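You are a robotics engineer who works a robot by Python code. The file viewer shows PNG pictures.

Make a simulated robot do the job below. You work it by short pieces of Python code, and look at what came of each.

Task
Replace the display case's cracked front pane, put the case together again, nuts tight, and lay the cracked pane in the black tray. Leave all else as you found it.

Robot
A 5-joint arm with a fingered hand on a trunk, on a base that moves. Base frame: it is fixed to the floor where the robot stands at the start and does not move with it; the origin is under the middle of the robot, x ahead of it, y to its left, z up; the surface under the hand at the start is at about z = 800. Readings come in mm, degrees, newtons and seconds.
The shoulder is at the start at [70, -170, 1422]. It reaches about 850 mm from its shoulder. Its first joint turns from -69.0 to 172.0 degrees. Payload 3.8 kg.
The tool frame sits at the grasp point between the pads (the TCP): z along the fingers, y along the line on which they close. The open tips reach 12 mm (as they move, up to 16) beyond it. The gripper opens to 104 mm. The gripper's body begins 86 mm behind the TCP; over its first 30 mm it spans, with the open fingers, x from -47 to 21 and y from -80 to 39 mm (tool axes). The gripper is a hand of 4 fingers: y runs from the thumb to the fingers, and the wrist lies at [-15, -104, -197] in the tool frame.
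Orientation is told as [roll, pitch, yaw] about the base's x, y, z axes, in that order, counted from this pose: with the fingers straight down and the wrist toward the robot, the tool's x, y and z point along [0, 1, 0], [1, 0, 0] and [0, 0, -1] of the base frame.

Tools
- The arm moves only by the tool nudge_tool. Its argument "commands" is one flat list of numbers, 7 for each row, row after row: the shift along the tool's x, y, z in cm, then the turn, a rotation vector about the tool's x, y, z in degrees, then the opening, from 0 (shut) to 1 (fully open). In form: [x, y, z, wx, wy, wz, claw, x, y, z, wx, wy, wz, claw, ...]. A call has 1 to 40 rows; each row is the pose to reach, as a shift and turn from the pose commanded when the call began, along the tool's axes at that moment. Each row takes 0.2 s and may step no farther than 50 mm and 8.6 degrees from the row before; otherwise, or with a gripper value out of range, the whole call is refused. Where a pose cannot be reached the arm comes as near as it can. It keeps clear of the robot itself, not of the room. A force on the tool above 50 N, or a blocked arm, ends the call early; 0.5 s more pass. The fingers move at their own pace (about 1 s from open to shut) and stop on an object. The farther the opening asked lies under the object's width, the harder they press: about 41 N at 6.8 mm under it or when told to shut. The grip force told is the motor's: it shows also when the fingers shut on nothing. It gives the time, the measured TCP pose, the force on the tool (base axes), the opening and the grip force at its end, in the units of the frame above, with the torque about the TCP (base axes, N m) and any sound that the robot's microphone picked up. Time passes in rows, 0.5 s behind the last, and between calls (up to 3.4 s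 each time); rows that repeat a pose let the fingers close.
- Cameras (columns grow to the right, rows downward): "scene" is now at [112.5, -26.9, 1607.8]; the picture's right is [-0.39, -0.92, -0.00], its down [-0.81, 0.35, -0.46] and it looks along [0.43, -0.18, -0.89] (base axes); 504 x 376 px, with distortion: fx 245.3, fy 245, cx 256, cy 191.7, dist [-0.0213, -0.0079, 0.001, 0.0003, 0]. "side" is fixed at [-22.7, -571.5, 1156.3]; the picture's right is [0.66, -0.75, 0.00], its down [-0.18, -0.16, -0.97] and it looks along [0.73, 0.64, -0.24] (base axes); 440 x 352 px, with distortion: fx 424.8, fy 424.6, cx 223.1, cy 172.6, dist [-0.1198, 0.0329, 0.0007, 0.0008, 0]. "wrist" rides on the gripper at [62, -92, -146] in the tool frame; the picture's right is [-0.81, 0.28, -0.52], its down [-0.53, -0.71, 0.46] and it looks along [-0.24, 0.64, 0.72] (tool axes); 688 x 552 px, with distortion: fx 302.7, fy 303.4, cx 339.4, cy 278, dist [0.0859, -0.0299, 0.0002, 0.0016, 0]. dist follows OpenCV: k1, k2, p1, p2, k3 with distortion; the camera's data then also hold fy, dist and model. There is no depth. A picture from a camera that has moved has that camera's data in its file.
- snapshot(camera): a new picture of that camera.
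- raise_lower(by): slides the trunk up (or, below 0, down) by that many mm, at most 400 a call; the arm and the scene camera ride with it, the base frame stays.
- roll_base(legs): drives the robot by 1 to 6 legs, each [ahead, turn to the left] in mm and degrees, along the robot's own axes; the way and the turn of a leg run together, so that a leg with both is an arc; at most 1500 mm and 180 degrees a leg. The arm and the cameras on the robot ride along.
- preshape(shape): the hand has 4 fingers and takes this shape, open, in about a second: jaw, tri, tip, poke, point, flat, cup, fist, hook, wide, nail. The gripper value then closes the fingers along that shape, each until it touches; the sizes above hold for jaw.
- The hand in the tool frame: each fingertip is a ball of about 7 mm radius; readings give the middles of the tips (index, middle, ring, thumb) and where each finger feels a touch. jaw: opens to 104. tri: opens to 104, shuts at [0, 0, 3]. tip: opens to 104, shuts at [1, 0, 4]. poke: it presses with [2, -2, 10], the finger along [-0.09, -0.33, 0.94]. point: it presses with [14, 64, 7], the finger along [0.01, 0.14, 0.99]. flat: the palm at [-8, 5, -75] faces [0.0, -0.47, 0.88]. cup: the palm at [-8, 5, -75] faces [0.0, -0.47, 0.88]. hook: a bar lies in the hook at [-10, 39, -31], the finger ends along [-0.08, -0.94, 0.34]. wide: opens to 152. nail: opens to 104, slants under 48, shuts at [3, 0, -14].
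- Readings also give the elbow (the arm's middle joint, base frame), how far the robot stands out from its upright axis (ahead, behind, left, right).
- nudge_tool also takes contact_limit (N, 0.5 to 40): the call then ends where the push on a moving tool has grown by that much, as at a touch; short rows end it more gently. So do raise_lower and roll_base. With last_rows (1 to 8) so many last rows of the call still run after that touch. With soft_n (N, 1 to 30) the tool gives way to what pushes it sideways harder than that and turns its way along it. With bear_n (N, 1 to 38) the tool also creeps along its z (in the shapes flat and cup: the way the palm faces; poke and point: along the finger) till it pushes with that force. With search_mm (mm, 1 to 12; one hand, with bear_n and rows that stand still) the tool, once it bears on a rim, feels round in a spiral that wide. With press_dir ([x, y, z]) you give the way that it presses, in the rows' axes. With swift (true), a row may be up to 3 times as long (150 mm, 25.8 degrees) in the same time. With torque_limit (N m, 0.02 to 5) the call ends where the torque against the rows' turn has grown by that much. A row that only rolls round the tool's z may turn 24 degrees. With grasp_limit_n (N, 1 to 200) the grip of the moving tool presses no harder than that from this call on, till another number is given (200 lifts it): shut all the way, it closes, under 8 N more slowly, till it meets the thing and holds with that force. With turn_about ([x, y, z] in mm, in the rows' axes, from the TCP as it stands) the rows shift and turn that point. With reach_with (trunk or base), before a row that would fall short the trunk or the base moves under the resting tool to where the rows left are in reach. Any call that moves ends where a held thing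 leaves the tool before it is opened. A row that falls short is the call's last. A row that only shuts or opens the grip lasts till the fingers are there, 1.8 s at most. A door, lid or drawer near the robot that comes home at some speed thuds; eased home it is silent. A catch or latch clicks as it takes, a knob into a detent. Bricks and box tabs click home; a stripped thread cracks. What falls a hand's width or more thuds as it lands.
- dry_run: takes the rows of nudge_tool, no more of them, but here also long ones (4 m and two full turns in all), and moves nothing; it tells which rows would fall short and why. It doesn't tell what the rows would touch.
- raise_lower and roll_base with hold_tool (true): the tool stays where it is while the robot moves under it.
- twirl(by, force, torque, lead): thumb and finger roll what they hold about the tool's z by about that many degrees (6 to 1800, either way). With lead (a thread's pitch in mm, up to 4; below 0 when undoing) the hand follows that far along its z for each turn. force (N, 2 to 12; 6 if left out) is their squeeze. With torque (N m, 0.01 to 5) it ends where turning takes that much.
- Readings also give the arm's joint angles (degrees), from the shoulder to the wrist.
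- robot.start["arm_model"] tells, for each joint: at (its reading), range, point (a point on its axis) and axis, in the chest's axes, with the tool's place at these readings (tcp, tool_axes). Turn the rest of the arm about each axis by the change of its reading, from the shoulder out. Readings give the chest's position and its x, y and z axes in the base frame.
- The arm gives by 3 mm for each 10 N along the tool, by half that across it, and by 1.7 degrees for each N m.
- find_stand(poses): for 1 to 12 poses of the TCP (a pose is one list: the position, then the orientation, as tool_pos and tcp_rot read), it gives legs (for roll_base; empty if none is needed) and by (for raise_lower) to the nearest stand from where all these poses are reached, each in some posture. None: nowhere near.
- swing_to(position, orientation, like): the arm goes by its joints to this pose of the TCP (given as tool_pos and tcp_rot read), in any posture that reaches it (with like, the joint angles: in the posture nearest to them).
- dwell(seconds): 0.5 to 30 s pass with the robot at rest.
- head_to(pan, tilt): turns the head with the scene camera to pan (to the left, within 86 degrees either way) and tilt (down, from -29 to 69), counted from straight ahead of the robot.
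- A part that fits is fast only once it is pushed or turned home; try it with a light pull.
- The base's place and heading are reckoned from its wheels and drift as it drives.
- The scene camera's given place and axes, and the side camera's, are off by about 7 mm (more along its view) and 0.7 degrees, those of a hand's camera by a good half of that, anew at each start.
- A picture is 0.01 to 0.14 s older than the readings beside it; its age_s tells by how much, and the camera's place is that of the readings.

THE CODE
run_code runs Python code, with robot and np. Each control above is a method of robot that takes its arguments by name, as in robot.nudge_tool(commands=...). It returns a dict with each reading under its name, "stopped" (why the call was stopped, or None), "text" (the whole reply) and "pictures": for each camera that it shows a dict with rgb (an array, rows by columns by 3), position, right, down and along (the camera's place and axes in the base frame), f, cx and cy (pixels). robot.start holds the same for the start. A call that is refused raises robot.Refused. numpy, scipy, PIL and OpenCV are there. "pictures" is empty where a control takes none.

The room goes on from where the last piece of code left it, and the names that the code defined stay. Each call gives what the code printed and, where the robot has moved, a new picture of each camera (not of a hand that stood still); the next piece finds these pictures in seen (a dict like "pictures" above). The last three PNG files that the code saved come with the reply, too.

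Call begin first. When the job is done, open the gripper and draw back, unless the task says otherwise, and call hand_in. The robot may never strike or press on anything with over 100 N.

Request:
begin()

```text
The code runs in /workdir/runs/start0.
time_s: 0.0
tool_pos: [388.1, -313.2, 1058.0]
tcp_rot: [0.1, 0.0, 0.0]
contact_force: [0.2, 0.5, -0.1]
moment: [0.01, -0.01, -0.01]
width: 103.5
grasp_force: 0.0
shape: jaw
fingertips: [[6.5, 58.2, 3.2], [-10.8, 58.5, 4.4], [-27.7, 59.2, 0.2], [0.2, -59.0, 2.5]]
joint angles: [-53.0, 113.9, 0.0, 131.6, 0.0, -41.6, 113.9]
elbow: [194.7, -482.0, 1479.1]
trunk travel left (down, up): [-874.0, 66.0]
robot x, y, heading: [-0.1, 0.9, 0.0]
stands out: [464.0, 272.0, 309.0, 560.0]
chest position: [0.3, -0.5, 1422.4]
chest axes: [[1.0, 0.0, 0.0], [0.0, 1.0, 0.0003], [0.0, -0.0003, 1.0]]
head pan, tilt: [-23.0, 62.3]
at 0 s; pictures: scene, wrist, side
```

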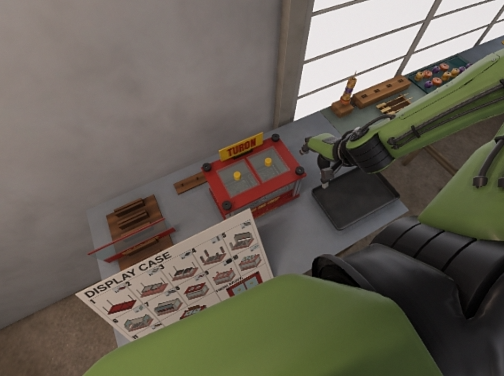

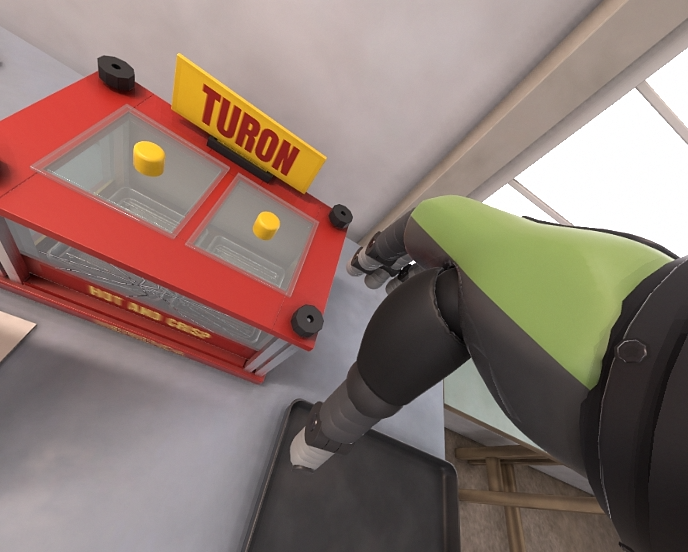

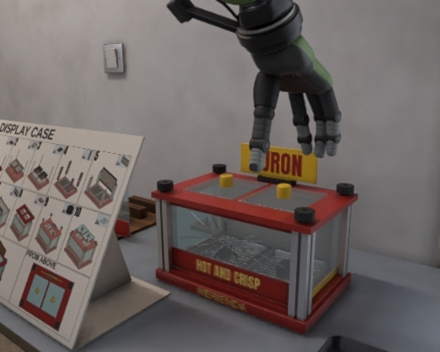

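```python
import numpy as np, cv2, json, os
from PIL import Image
print(os.getcwd())
for k,v in robot.start.items():
    if k!='pictures' and k!='text': print(k, v)
for c,p in robot.start['pictures'].items():
    print(c, {k:(v if k!='rgb' else v.shape) for k,v in p.items()})
def save(rgb,name,scale=1,crop=None):
    im=Image.fromarray(np.asarray(rgb).astype(np.uint8))
    if crop: im=im.crop(crop)
    im=im.resize((int(im.width*scale),int(im.height*scale)),Image.LANCZOS)
    im.save(name)
P=robot.start['pictures']
save(P['scene']['rgb'],'a.png',3)
save(P['side']['rgb'],'b.png',3)
save(P['wrist']['rgb'],'c.png',2)
```

```text
/workdir/runs/start0
stopped None
time_s 0.0
tool_pos [388.1, -313.2, 1058.0]
tcp_rot [0.1, 0.0, 0.0]
contact_force [0.2, 0.5, -0.1]
moment [0.01, -0.01, -0.01]
width 103.5
grasp_force 0.0
shape jaw
fingertips [[6.5, 58.2, 3.2], [-10.8, 58.5, 4.4], [-27.7, 59.2, 0.2], [0.2, -59.0, 2.5]]
joint angles [-53.0, 113.9, 0.0, 131.6, 0.0, -41.6, 113.9]
elbow [194.7, -482.0, 1479.1]
trunk travel left (down, up) [-874.0, 66.0]
robot x, y, heading [-0.1, 0.9, 0.0]
stands out [464.0, 272.0, 309.0, 560.0]
chest position [0.3, -0.5, 1422.4]
chest axes [[1.0, 0.0, 0.0], [0.0, 1.0, 0.0003], [0.0, -0.0003, 1.0]]
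head pan, tilt [-23.0, 62.3]
arm_model {'at': [-53.0, 113.89, 0.0, 131.58, 0.0, -41.58, 113.89], 'range': [[-66.0, 170.0], [-23.0, 147.0], [0.0, 0.0], [2.0, 144.0], [0.0, 0.0], [-115.0, 115.0], [-172.0, 172.0]], 'point': [[69.9, -100.1, 0.1], [69.9, -169.2, 0.1], [102.9, -262.3, 25.0], [197.6, -479.6, 59.3], [238.0, -444.9, -19.9], [283.4, -328.0, -166.3], [316.5, -328.0, -210.2]], 'axis': [[0.0, -1.0, 0.0003], [-0.6019, 0.0002, 0.7986], [0.0, 0.0, 0.0], [0.7302, 0.4051, 0.5502], [0.0, 0.0, 0.0], [0.7302, 0.4051, 0.5502], [0.6019, -0.0002, -0.7986]], 'slides': [False, False, False, False, False, False, False], 'tcp': [387.9, -313.0, -363.5], 'tool_axes': [[0.0, 1.0, -0.0002], [1.0, 0.0, 0.0001], [0.0001, -0.0002, -1.0]]}
scene {'position': array([ 112.5,  -26.9, 1607.8]), 'right': array([-3.907e-01, -9.205e-01, -2.000e-04]), 'down': array([-0.815 ,  0.346 , -0.4649]), 'along': array([ 0.4281, -0.1815, -0.8853]), 'f': 245.3, 'cx': 256.0, 'cy': 191.7, 'fy': 245.0, 'dist': array([-0.0213, -0.0079,  0.001 ,  0.0003,  0.    ]), 'model': 'radial', 'age_s': 0.029, 'rgb': (376, 504, 3)}
wrist {'position': array([ 296.1, -251.3, 1204.3]), 'right': array([ 0.2751, -0.8103,  0.5174]), 'down': array([-0.7131, -0.5329, -0.4555]), 'along': array([ 0.6449, -0.2436, -0.7244]), 'f': 302.7, 'cx': 339.4, 'cy': 278.0, 'fy': 303.4, 'dist': array([ 0.0859, -0.0299,  0.0002,  0.0016,  0.    ]), 'model': 'radial', 'age_s': 0.019, 'rgb': (552, 688, 3)}
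side {'position': array([ -22.7, -571.5, 1156.3]), 'right': array([ 0.6583, -0.7528,  0.    ]), 'down': array([-0.1785, -0.1561, -0.9715]), 'along': array([ 0.7313,  0.6395, -0.2371]), 'f': 424.8, 'cx': 223.1, 'cy': 172.6, 'fy': 424.6, 'dist': array([-0.1198,  0.0329,  0.0007,  0.0008,  0.    ]), 'model': 'radial', 'age_s': 0.032, 'rgb': (352, 440, 3)}
at 0 s; pictures: a.png, b.png, c.png
```

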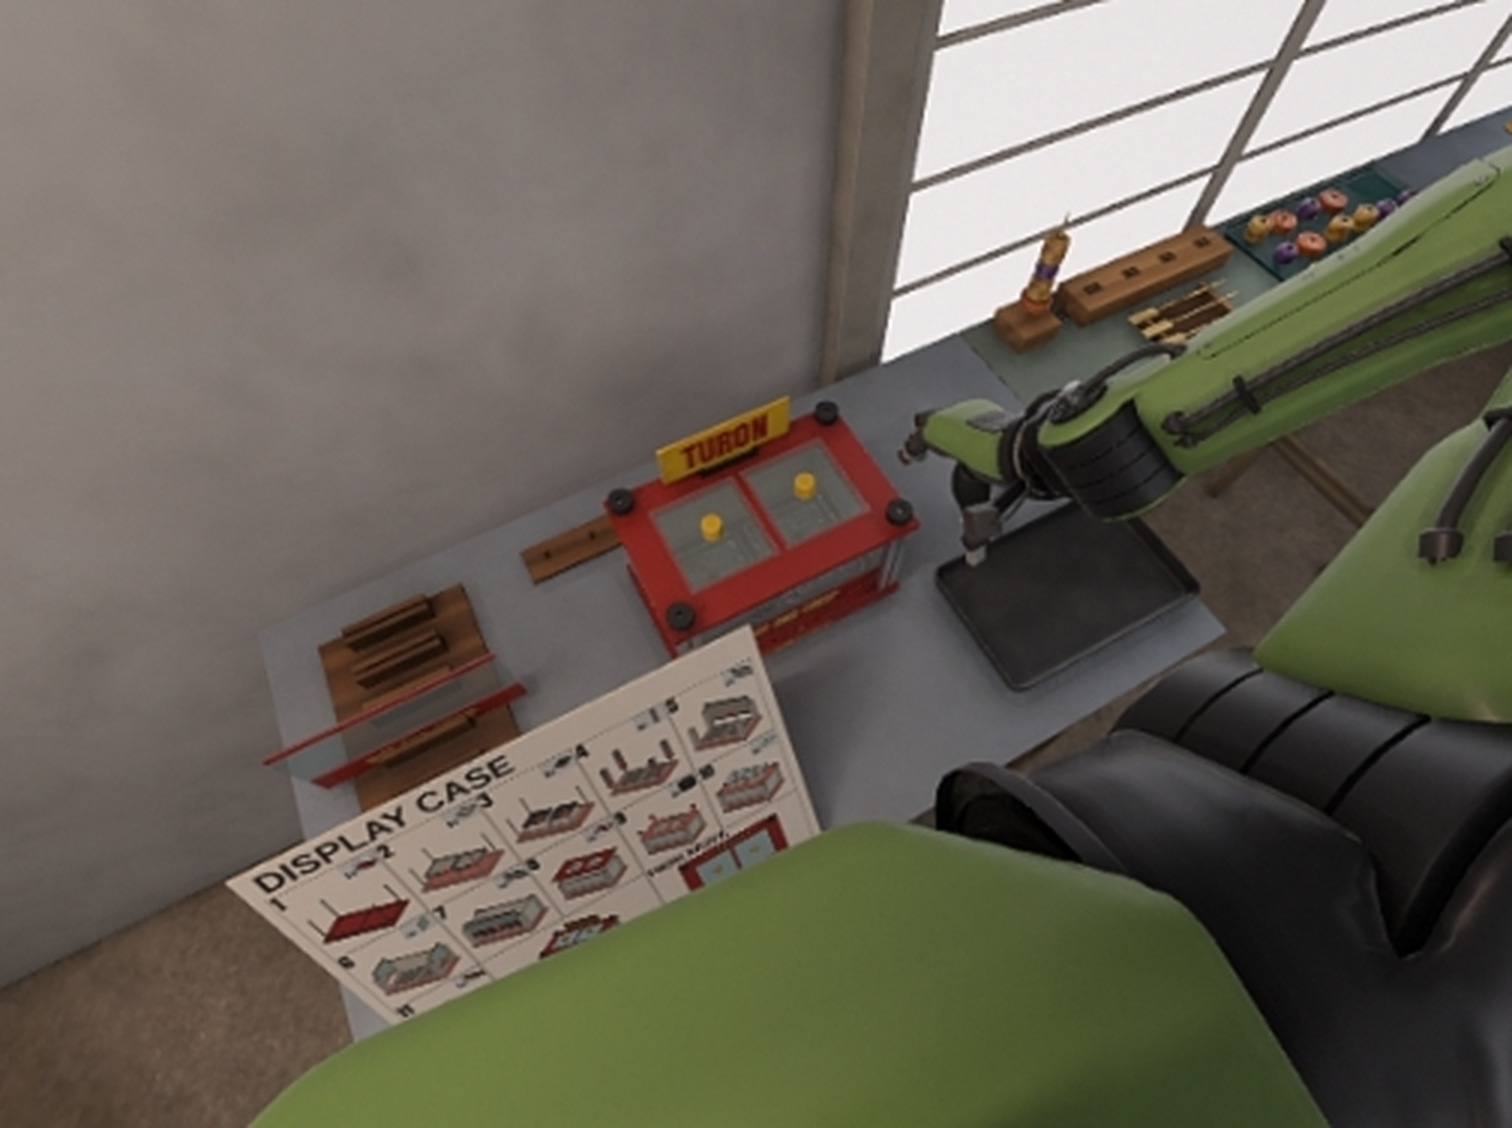

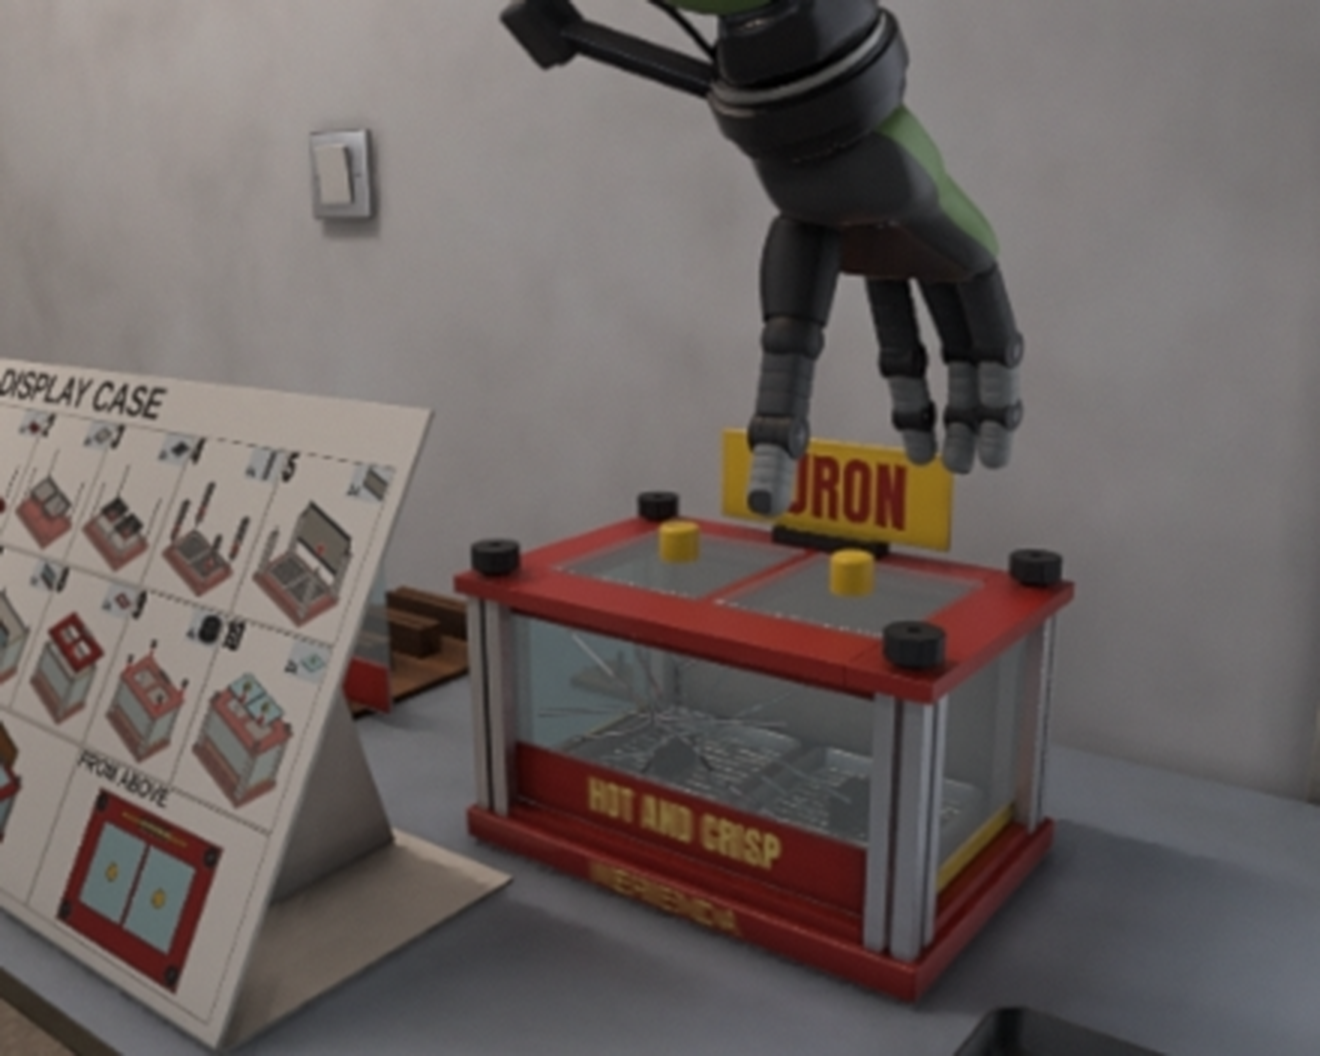

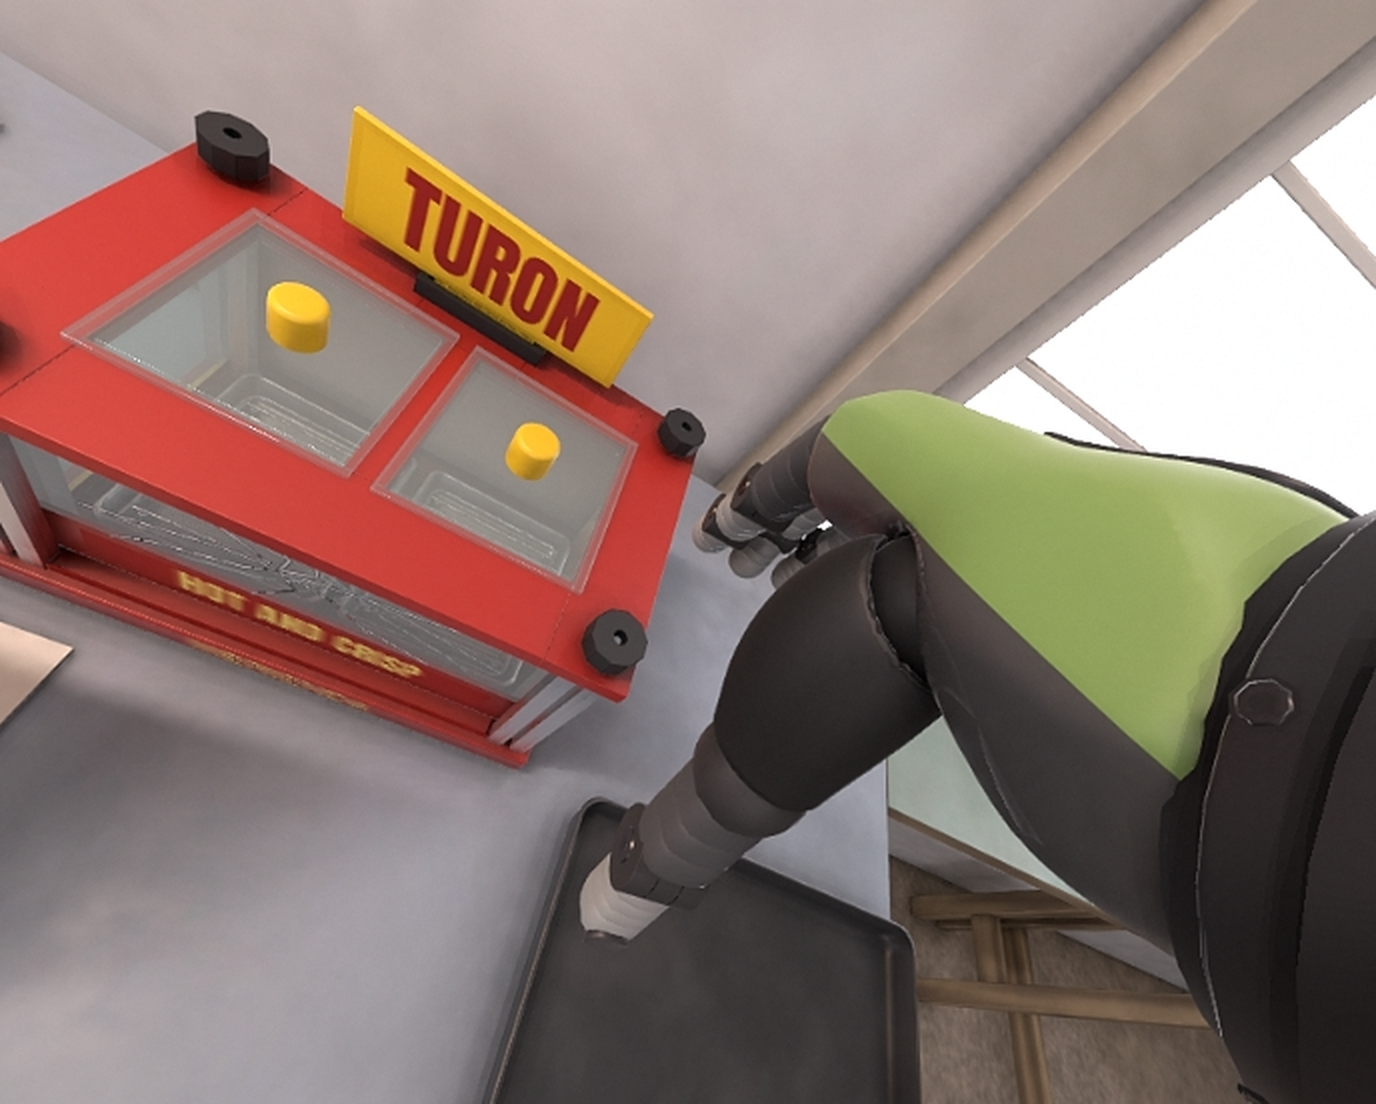

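```python
from scipy.spatial.transform import Rotation as Rot
from scipy.optimize import least_squares
np.set_printoptions(precision=2,suppress=True,linewidth=160)
def Kof(c): return np.array([[c['f'],0,c['cx']],[0,c.get('fy',c['f']),c['cy']],[0,0,1.]])
def Rof(c): return np.array([c['right'],c['down'],c['along']],float)
def ray(c,uv):
    p=cv2.undistortPointsIter(np.array([[uv]],float),Kof(c),np.array(c['dist'],float),None,None,(3,50,1e-9))[0,0]
    d=Rof(c).T@np.array([p[0],p[1],1.]); return np.array(c['position'],float),d/np.linalg.norm(d)
def onz(c,uv,z):
    o,d=ray(c,uv); return o+d*(z-o[2])/d[2]
def onplane(c,uv,p0,n):
    o,d=ray(c,uv); n=np.array(n,float); return o+d*((np.array(p0)-o)@n)/(d@n)
def proj(c,X):
    X=np.atleast_2d(np.array(X,float)); Y=(X-c['position'])@Rof(c).T
    uv,_=cv2.projectPoints(Y,np.zeros(3),np.zeros(3),Kof(c),np.array(c['dist'],float)); return uv[:,0]
def tri(obs):
    A=np.zeros((3,3));b=np.zeros(3);rs=[]
    for c,uv in obs:
        o,d=ray(c,uv);M=np.eye(3)-np.outer(d,d);A+=M;b+=M@o;rs.append((o,M))
    X=np.linalg.solve(A,b); return X,np.array([np.linalg.norm(M@(X-o)) for o,M in rs])
S,W,D=P['scene'],P['wrist'],P['side']
pts={'nutFR':[(S,(899/3,510/3)),(W,(620/2,637/2)),(D,(914/3,628/3))],
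'nutBR':[(S,(826/3,409/3)),(W,(686/2,430/2)),(D,(1036/3,553/3))],
'nutBL':[(S,(620/3,498/3)),(W,(232/2,133/2)),(D,(658/3,495/3))],
'nutFL':[(S,(680/3,614/3)),(D,(495/3,544/3))],
'knobL':[(S,(711/3,523/3)),(W,(297/2,303/2)),(D,(679/3,526/3))],
'knobR':[(S,(805/3,482/3)),(W,(537/2,443/2)),(D,(851/3,556/3))],
'signTL':[(S,(657/3,451/3)),(W,(358/2,108/2)),(D,(724/3,430/3))],
'baseFR':[(W,(527/2,767/2)),(D,(917/3,1001/3))],
'sheetTR':[(S,(751/3,625/3)),(D,(432/3,409/3))],
}
for k,o in pts.items(): print(k,*tri(o))
for k,uv in dict(tray1=(937,575),tray2=(1018,692),tray3=(1198,592),holderL=(527,565),rack1=(320,647),rack2=(462,585),tblBL=(260,632),tblFR=(1226,632),tblBR=(960,333),paneL=(318,785),paneR=(525,692)).items():
    print(k,onz(S,np.array(uv)/3,800))
AM=robot.start['arm_model']
R0=np.array([[0,1,0],[1,0,0],[0,0,-1.]]).T
def fk(q):
    # chest frame
    R=np.eye(3);t=np.zeros(3);pts=[]
    for i in range(7):
        a=np.array(AM['axis'][i],float);p=np.array(AM['point'][i],float)
        pts.append(R@p+t)
        if np.linalg.norm(a)<.5: continue
        Ri=Rot.from_rotvec(a/np.linalg.norm(a)*np.radians(q[i]-AM['at'][i])).as_matrix()
        t=t+R@(p-Ri@p);R=R@Ri
    return R@np.array(AM['tcp'])+t,R@np.array(AM['tool_axes']).T,pts
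print(fk(AM['at']))
print(fk([0]*7))
```

```text
nutFR [ 434.33 -310.56  981.16] [4.16 3.73 0.73]
nutBR [ 580.12 -298.11  981.67] [4.   4.14 1.11]
nutBL [560.03 -53.36 979.02] [2.67 3.2  1.78]
nutFL [412.18 -64.48 979.65] [1.74 1.74]
knobL [ 492.43 -128.24  983.82] [3.09 3.15 1.92]
knobR [ 500.12 -235.34  985.26] [3.79 3.53 1.22]
signTL [ 565.52 -102.01 1025.6 ] [2.61 3.49 1.65]
baseFR [ 420.77 -335.09  816.62] [3.93 3.93]
sheetTR [ 339.27 -108.46 1066.29] [1.38 1.38]
tray1 [ 421.33 -385.66  800.  ]
tray2 [ 251.58 -397.25  800.  ]
tray3 [ 274.25 -672.11  800.  ]
holderL [634.36  79.7  800.  ]
rack1 [622.84 336.23 800.  ]
rack2 [638.44 161.17 800.  ]
tblBL [671.72 402.02 800.  ]
tblFR [ 217.13 -669.18  800.  ]
tblBR [ 770.22 -620.26  800.  ]
paneL [457.08 359.71 800.  ]
paneR [472.57 123.42 800.  ]
(array([ 387.9, -313. , -363.5]), array([[ 0.,  1.,  0.],
       [ 1.,  0., -0.],
       [-0.,  0., -1.]]), [array([  69.9, -100.1,    0.1]), array([  69.9, -169.2,    0.1]), array([ 102.9, -262.3,   25. ]), array([ 197.6, -479.6,   59.3]), array([ 238. , -444.9,  -19.9]), array([ 283.4, -328. , -166.3]), array([ 316.5, -328. , -210.2])])
(array([  34.67, -154.41, -843.28]), array([[-0. ,  0.8, -0.6],
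       [ 1. , -0. , -0. ],
       [-0. , -0.6, -0.8]]), [array([  69.9, -100.1,    0.1]), array([  69.92, -169.2 ,    0.11]), array([  69.92, -169.31, -101.76]), array([  99.59, -169.36, -339.42]), array([  69.91, -169.36, -430.13]), array([  69.9 , -169.37, -622.89]), array([  69.91, -169.4 , -677.87])])
at 0 s; pictures: none, as the robot has not moved
```

```python
RNG=np.array(AM['range']); IDX=[0,1,3,5,6]
def rpy2R(rpy): return Rot.from_euler('xyz',rpy,degrees=True).as_matrix()@R0
def R2rpy(R): return Rot.from_matrix(R@R0.T).as_euler('xyz',degrees=True)
def Rz(a): return Rot.from_euler('z',a,degrees=True).as_matrix()
# zero-config model
p0,Rt0,pts0=fk([0]*7)
def axes_at(q):
    R=np.eye(3);out=[]
    for i in range(7):
        a=np.array(AM['axis'][i],float); out.append(R@a)
        if np.linalg.norm(a)<.5: continue
        R=R@Rot.from_rotvec(a/np.linalg.norm(a)*np.radians(q[i]-AM['at'][i])).as_matrix()
    return np.array(out)
ax0=axes_at([0]*7); print(ax0)
print('wrist in tool',Rt0.T@(pts0[5]-p0),'roll axis in tool',Rt0.T@ax0[6])
WT=Rt0.T@(pts0[5]-p0); AT=Rt0.T@(-np.array([0,0,1.]))
def rx(a): c,s=np.cos(a),np.sin(a); return np.array([[1,0,0],[0,c,-s],[0,s,c]])
def ry(a): c,s=np.cos(a),np.sin(a); return np.array([[c,0,s],[0,1,0],[-s,0,c]])
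def rz(a): c,s=np.cos(a),np.sin(a); return np.array([[c,-s,0],[s,c,0],[0,0,1]])
def rax(ax,a):
    ax=ax/np.linalg.norm(ax);Kx=np.array([[0,-ax[2],ax[1]],[ax[2],0,-ax[0]],[-ax[1],ax[0],0]]);return np.eye(3)+np.sin(a)*Kx+(1-np.cos(a))*Kx@Kx
def fk5(q5):
    R=np.eye(3);t=np.zeros(3);pp=[]
    for j,i in enumerate(IDX):
        p=pts0[i];pp.append(R@p+t);Ri=rax(ax0[i],np.radians(q5[j]));t=t+R@(p-Ri@p);R=R@Ri
    return R@p0+t,R@Rt0,pp
LO=RNG[IDX,0];HI=RNG[IDX,1]
HMIN,HMAX=1422.4-874,1422.4+66
def ik(pos,R,base=(0,0,0),seeds=None,full=False):
    Rb=Rz(base[2]);pl=Rb.T@(np.array(pos,float)-np.array([base[0],base[1],0]));Rl=Rb.T@R
    def res(x):
        p,Rr,_=fk5(x[:5]);E=Rr@Rl.T
        return np.r_[p+[0,0,x[5]]-pl,100*(E-np.eye(3)).ravel()]
    sols=[]
    if seeds is None: seeds=[[-53,113,131,-41,113,1422],[20,10,70,-30,0,1350],[0,45,90,-30,50,1350],[40,0,60,-60,-20,1300],[60,20,40,-60,30,1200],[-30,70,120,-40,90,1400],[100,80,90,30,-60,1200]]
    for s in seeds:
        lo=np.r_[LO,HMIN];hi=np.r_[HI,HMAX]
        r=least_squares(res,np.clip(s,lo+.01,hi-.01),bounds=(lo,hi),max_nfev=60)
        if np.linalg.norm(r.fun)<0.7 and not any(np.abs(r.x-o).max()<3 for o in sols): sols.append(r.x)
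    return sols
import time
t=time.time()
for name,p in dict(start=[388.1,-313.2,1058],nutFR=[434,-310,975],nutBR=[580,-298,975],nutFL=[412,-64,975],nutBL=[560,-53,975],ctr=[496,-181,965],pane=[470,240,930],tray=[340,-530,850]).items():
    for yaw in (-45,-20,0,5,20,45,70,95):
        print(name,yaw,[s.round(0).tolist() for s in ik(p,rpy2R([0,0,yaw]))])
print(time.time()-t)
```

```text
[[ 0. -1.  0.]
 [-1. -0. -0.]
 [ 0.  0.  0.]
 [ 0. -1.  0.]
 [ 0.  0.  0.]
 [ 0. -1.  0.]
 [ 0. -0. -1.]]
wrist in tool [ -15.01 -104.48 -197.21] roll axis in tool [-0.   0.6  0.8]
start -45 [[-7.0, 30.0, 134.0, -103.0, 55.0, 1425.0]]
start -20 [[-66.0, 134.0, 132.0, -59.0, 151.0, 1444.0]]
start 0 [[-53.0, 114.0, 132.0, -42.0, 114.0, 1422.0]]
start 5 [[-52.0, 111.0, 130.0, -37.0, 107.0, 1424.0]]
start 20 [[-51.0, 108.0, 124.0, -22.0, 92.0, 1433.0]]
start 45 [[-51.0, 111.0, 115.0, 2.0, 75.0, 1434.0]]
start 70 [[-53.0, 119.0, 107.0, 23.0, 61.0, 1418.0]]
start 95 [[-56.0, 129.0, 100.0, 40.0, 46.0, 1403.0]]
nutFR -45 [[8.0, 27.0, 132.0, -113.0, 48.0, 1290.0]]
nutFR -20 []
nutFR 0 [[-53.0, 127.0, 126.0, -36.0, 127.0, 1321.0]]
nutFR 5 [[-51.0, 124.0, 126.0, -32.0, 120.0, 1318.0]]
nutFR 20 [[-48.0, 119.0, 121.0, -18.0, 104.0, 1315.0]]
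nutFR 45 [[-47.0, 119.0, 112.0, 7.0, 84.0, 1304.0]]
nutFR 70 [[-46.0, 126.0, 104.0, 30.0, 69.0, 1275.0]]
nutFR 95 [[-47.0, 134.0, 96.0, 51.0, 54.0, 1240.0]]
nutBR -45 []
nutBR -20 []
nutBR 0 []
nutBR 5 []
nutBR 20 [[-36.0, 147.0, 98.0, 14.0, 133.0, 1130.0]]
nutBR 45 []
nutBR 70 []
nutBR 95 []
nutFL -45 []
nutFL -20 []
nutFL 0 []
nutFL 5 []
nutFL 20 [[-8.0, -16.0, 125.0, -83.0, -27.0, 1400.0]]
nutFL 45 []
nutFL 70 []
nutFL 95 []
nutBL -45 []
nutBL -20 []
nutBL 0 []
nutBL 5 []
nutBL 20 [[20.0, -12.0, 102.0, -86.0, -20.0, 1353.0]]
nutBL 45 []
nutBL 70 []
nutBL 95 []
ctr -45 []
ctr -20 []
ctr 0 []
ctr 5 []
ctr 20 []
ctr 45 []
ctr 70 []
ctr 95 []
pane -45 []
pane -20 []
pane 0 []
pane 5 []
pane 20 []
pane 45 []
pane 70 []
pane 95 []
tray -45 []
tray -20 [[-54.0, 86.0, 96.0, -18.0, 102.0, 1315.0]]
tray 0 [[-53.0, 86.0, 88.0, 2.0, 86.0, 1313.0]]
tray 5 [[-53.0, 87.0, 87.0, 6.0, 83.0, 1310.0]]
tray 20 [[-55.0, 90.0, 82.0, 20.0, 74.0, 1296.0]]
tray 45 [[-58.0, 98.0, 73.0, 42.0, 60.0, 1263.0]]
tray 70 [[-64.0, 107.0, 65.0, 61.0, 45.0, 1230.0]]
tray 95 []
12.991180896759033
at 0 s; pictures: none, as the robot has not moved
```

```python
SH=np.array([69.9,-169.3,0.])
UA=pts0[3]-SH; UA[1]=0; FA=pts0[5]-pts0[3]; FA[1]=0
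def wrap(a): return (a+180)%360-180
def arm_from(a,phi,br):
    # a: roll axis (chest frame); phi: array of plane-normal angles
    e1=np.cross([0,0,1.],a); e1/=np.linalg.norm(e1); e2=np.cross(a,e1)
    n=np.cos(phi)[...,None]*e1+np.sin(phi)[...,None]*e2   # image of +y
    q2=br*np.arccos(np.clip(n[...,1],-1,1))
    # R=Ry(-q1)Rx(-q2); R y = (sin q2 sin q1, cos q2, -sin q2 cos q1)
    q1=np.arctan2(n[...,0]*br,-n[...,2]*br)
    return n,q1,q2
def fwd(R,phi,q4,br):
    a=R@AT
    n,q1,q2=arm_from(a,phi,br)
    ex=np.stack([np.cos(q1),0*q1,np.sin(q1)],-1); ez=np.cross(ex,n)
    c,s=np.cos(q4),np.sin(q4)
    fx=c*FA[0]-s*FA[2]; fz=s*FA[0]+c*FA[2]
    E=SH+UA[0]*ex+UA[2]*ez
    Wp=E+fx[...,None]*ex+fz[...,None]*ez
    tot=np.arctan2(ex@a,-(ez@a)); q6=wrap(np.degrees(tot-q4))
    # roll
    xl=np.cross(n,-a); tx=R@Rt0.T@np.array([1.,0,0])
    q7=-np.degrees(np.arctan2(n@tx,xl@tx))
    return Wp-R@WT,np.stack([np.degrees(q1),np.degrees(q2),np.degrees(q4),q6,q7],-1),E
R=rpy2R([0,0,0])
import matplotlib; matplotlib.use('Agg')
import matplotlib.pyplot as plt
fig,axs=plt.subplots(3,4,figsize=(20,15))
ph,q4=np.meshgrid(np.radians(np.arange(-180,180,.5)),np.radians(np.arange(2,144,1.)))
for ax,yaw in zip(axs.ravel(),(-135,-110,-90,-70,-55,-40,-20,0,20,45,70,95)):
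    R=rpy2R([0,0,yaw])
    for br in (1,-1):
        p,q,E=fwd(R,ph,q4,br)
        ok=np.all((q>LO+1)&(q<HI-1),-1)&(950-p[...,2]<HMAX)
        sc=ax.scatter(p[ok][:,0],p[ok][:,1],c=950-p[ok][:,2],s=3,vmin=1000,vmax=1490,cmap='jet')
    ax.set_title(f'yaw {yaw}');ax.set_xlim(-300,800);ax.set_ylim(-950,300);ax.grid();ax.set_aspect('equal')
fig.colorbar(sc);plt.tight_layout();plt.savefig('a.png',dpi=75)
i=np.argwhere(ok)[0] if ok.any() else None
R=rpy2R([0,0,20]);p,q,E=fwd(R,np.array([1.,-1.7]),np.array([1.5,1.5]),1)
print(p,q,fk5(q[1])[:2],R)
```

```text
Traceback (most recent call last):
  File "code4", line 27, in <module>
    import matplotlib; matplotlib.use('Agg')
    ^^^^^^^^^^^^^^^^^
ModuleNotFoundError: No module named 'matplotlib'
at 0 s; pictures: none, as the robot has not moved
```

```python
ph,q4=np.meshgrid(np.radians(np.arange(-180,180,.25)),np.radians(np.arange(2,144,.5)))
def reachmap(R,title,z=950,sz=400):
    im=np.full((sz,sz,3),255,np.uint8); sc=sz/1200
    def px(x,y): return ((300-y)*sc).astype(int),((900-x)*sc).astype(int)
    for br in (1,-1):
        p,q,E=fwd(R,ph,q4,br)
        h=z-p[...,2]
        ok=np.all((q>LO+1)&(q<HI-1),-1)&(h<HMAX)
        u,v=px(p[ok][:,0],p[ok][:,1]); g=np.clip((h[ok]-1000)/490*255,0,255).astype(np.uint8)
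        if len(g)==0: continue
        col=cv2.applyColorMap(g[:,None],cv2.COLORMAP_JET)[:,0,::-1]
        m=(u>=0)&(u<sz-1)&(v>=0)&(v<sz-1)
        for du in (0,1):
            for dv in (0,1): im[v[m]+dv,u[m]+du]=col[m]
    for g in range(-900,901,100):
        u,v=px(np.array(g),np.array(g)); c=(0,0,0) if g==0 else (150,150,150)
        cv2.line(im,(int(u),0),(int(u),sz),c,1); cv2.line(im,(0,int(v)),(sz,int(v)),c,1)
        cv2.putText(im,str(g//100),(int(u)+2,sz-4),0,.35,(0,0,0),1);cv2.putText(im,str(g//100),(2,int(v)-2),0,.35,(0,0,0),1)
    cv2.putText(im,title,(40,20),0,.6,(0,0,0),2); return im
ims=[reachmap(rpy2R([0,0,y]),f'yaw {y}') for y in (-135,-110,-90,-70,-55,-40,-20,0,20,45,70,95)]
Image.fromarray(np.vstack([np.hstack(ims[i*4:i*4+4]) for i in range(3)])).save('a.png')
R=rpy2R([0,0,20]);p,q,E=fwd(R,np.array([1.,-1.7]),np.array([1.5,1.5]),1)
print(p,q,fk5(q[1])[:2],R)
```

```text
[[ 120.   -382.12  223.36]
 [ 480.42 -477.37 -334.4 ]] [[138.6   42.46  85.94 166.29 -57.27]
 [-49.56 113.09  85.94  17.    97.43]] (array([ 480.42, -477.4 , -334.11]), array([[-0.34,  0.94, -0.  ],
       [ 0.94,  0.34, -0.  ],
       [ 0.  , -0.  , -1.  ]])) [[-0.34  0.94  0.  ]
 [ 0.94  0.34  0.  ]
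 [ 0.    0.   -1.  ]]
at 0 s; pictures: a.png
```

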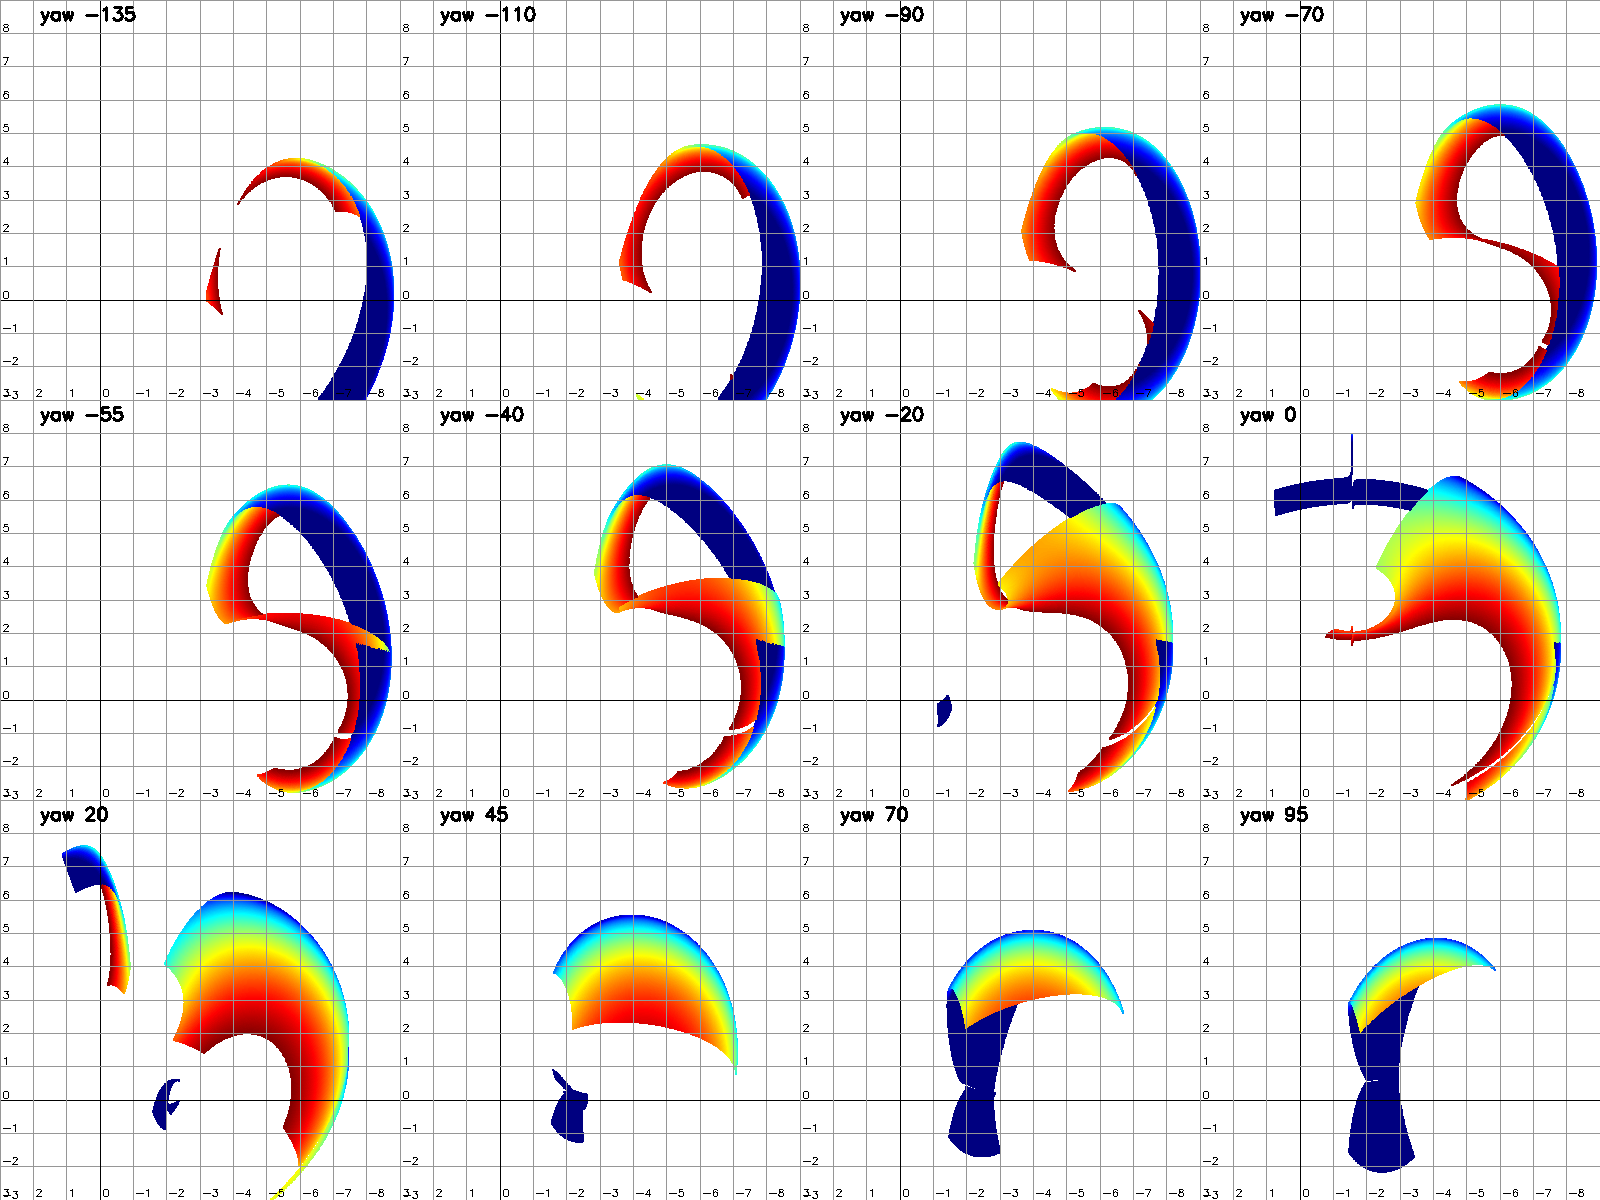

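```python
ims=[];HP={}
for pan,tilt in ((85,60),(40,50),(0,60),(85,25),(-85,60),(-60,25)):
    r=robot.head_to(pan=pan,tilt=tilt)
    c=r['pictures'].get('scene') or robot.snapshot(camera='scene')['pictures']['scene']
    HP[(pan,tilt)]=c; ims.append(c['rgb'])
print(r['text'])
save(np.vstack([np.hstack(ims[:3]),np.hstack(ims[3:])]),'a.png',1.2)
```

```text
time_s: 11.6
tool_pos: [388.1, -313.2, 1058.0]
tcp_rot: [0.1, 0.0, 0.0]
contact_force: [0.0, 1.4, 0.2]
moment: [0.04, -0.01, 0.0]
width: 103.5
grasp_force: 0.0
shape: jaw
fingertips: [[6.5, 58.2, 3.2], [-10.8, 58.5, 4.4], [-27.7, 59.2, 0.2], [0.2, -59.0, 2.5]]
joint angles: [-53.0, 113.9, 0.0, 131.6, 0.0, -41.6, 113.9]
elbow: [194.7, -482.0, 1479.1]
trunk travel left (down, up): [-874.0, 66.0]
robot x, y, heading: [-0.1, 0.9, 0.0]
stands out: [464.0, 272.0, 309.0, 560.0]
chest position: [0.2, -0.5, 1422.4]
chest axes: [[1.0, 0.0, 0.0], [0.0, 1.0, 0.0003], [0.0, -0.0003, 1.0]]
head pan, tilt: [-60.0, 25.0]
at 12 s; pictures: scene, wrist, side, a.png
```

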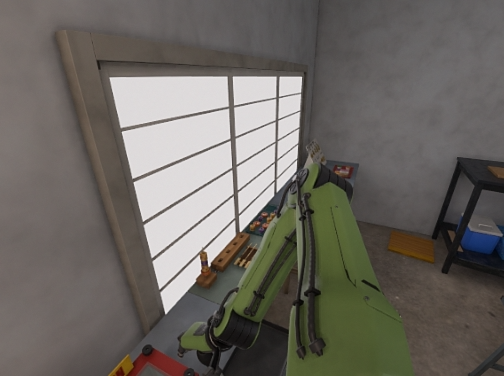

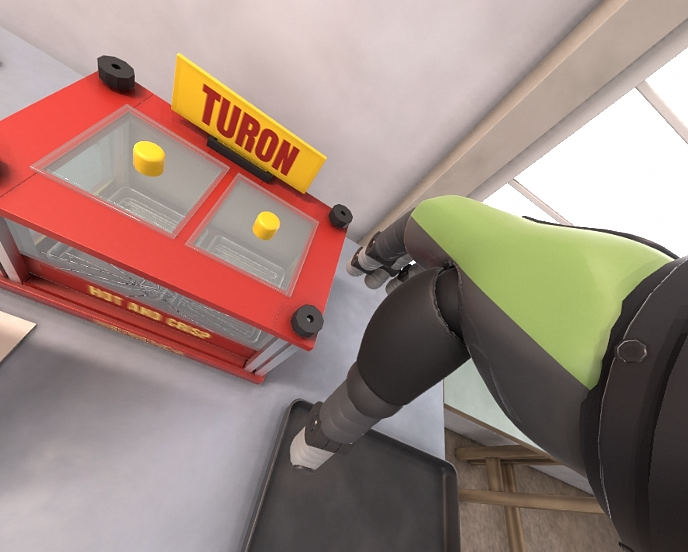

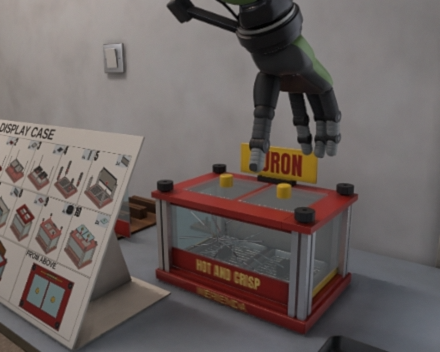

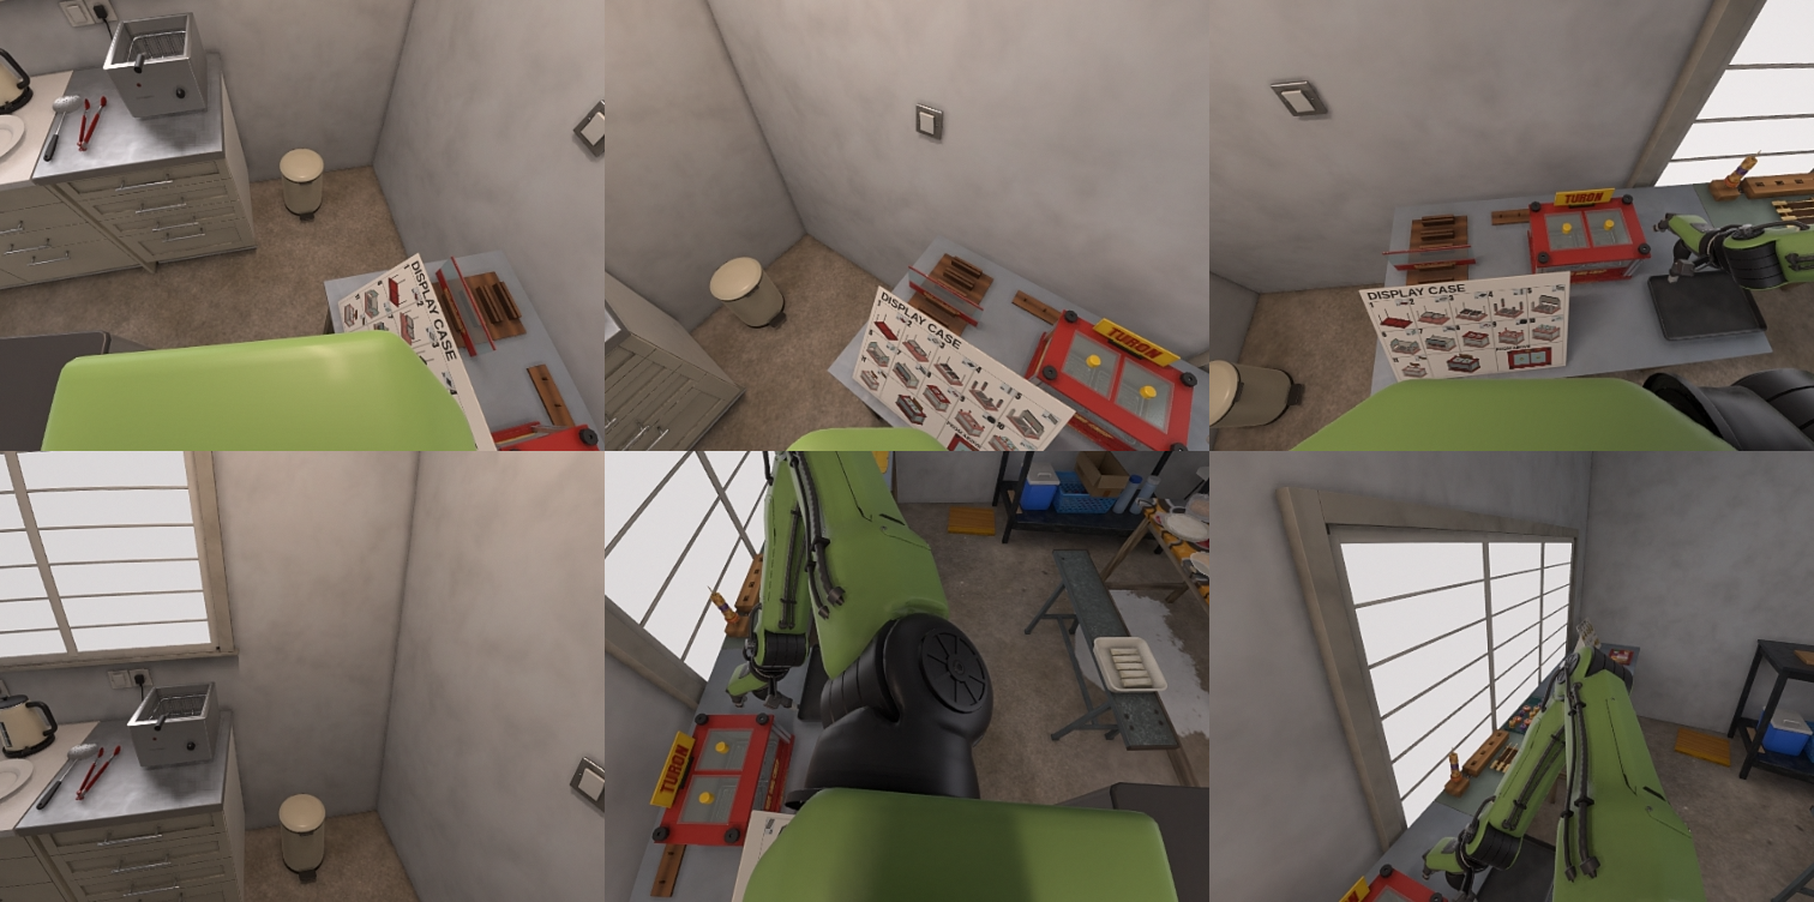

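```python
c=HP[(85,60)]
for k,uv,z in (('counter corner floor',(256,248),0),('counter front floor',(10,288),0),('bin',(305,218),0),('room corner',(373,165),0),('counter top corner',(222,155),900),('counter top L',(35,181),900),('tbl FL',(325,280),800),('tbl BL',(497,250),800)):
    print(k,onz(c,np.array(uv)/1.2,z))
c=HP[(-85,60)]
for k,uv,z in (('bench',(1127,748),450),('bench2',(1055,551),450),('benchfoot',(1055,735),0),('benchfoot2',(1026,632),0)):
    print(k,onz(c,(np.array(uv)-[605,451])/1.2,z))
c=HP[(0,60)]
save(c['rgb'],'a.png',4,(110,130,504,330))
save(HP[(40,50)]['rgb'],'b.png',4,(170,180,504,376))
print(c['position'])
```

```text
counter corner floor [-186.7   899.63    0.  ]
counter front floor [-1633.52   759.45     0.  ]
bin [ 129.49 1090.34    0.  ]
room corner [ 659.65 1503.64    0.  ]
counter top corner [-163.44  788.81  900.  ]
counter top L [-757.86  735.74  900.  ]
tbl FL [133.31 366.45 800.  ]
tbl BL [674.92 416.69 800.  ]
bench [-785.95 -500.12  450.  ]
bench2 [ -689.9 -1746.5   450. ]
benchfoot [-711.76 -711.53    0.  ]
benchfoot2 [ -626.26 -1463.5      0.  ]
[ 120.9   -0.5 1610.7]
at 12 s; pictures: a.png, b.png
```

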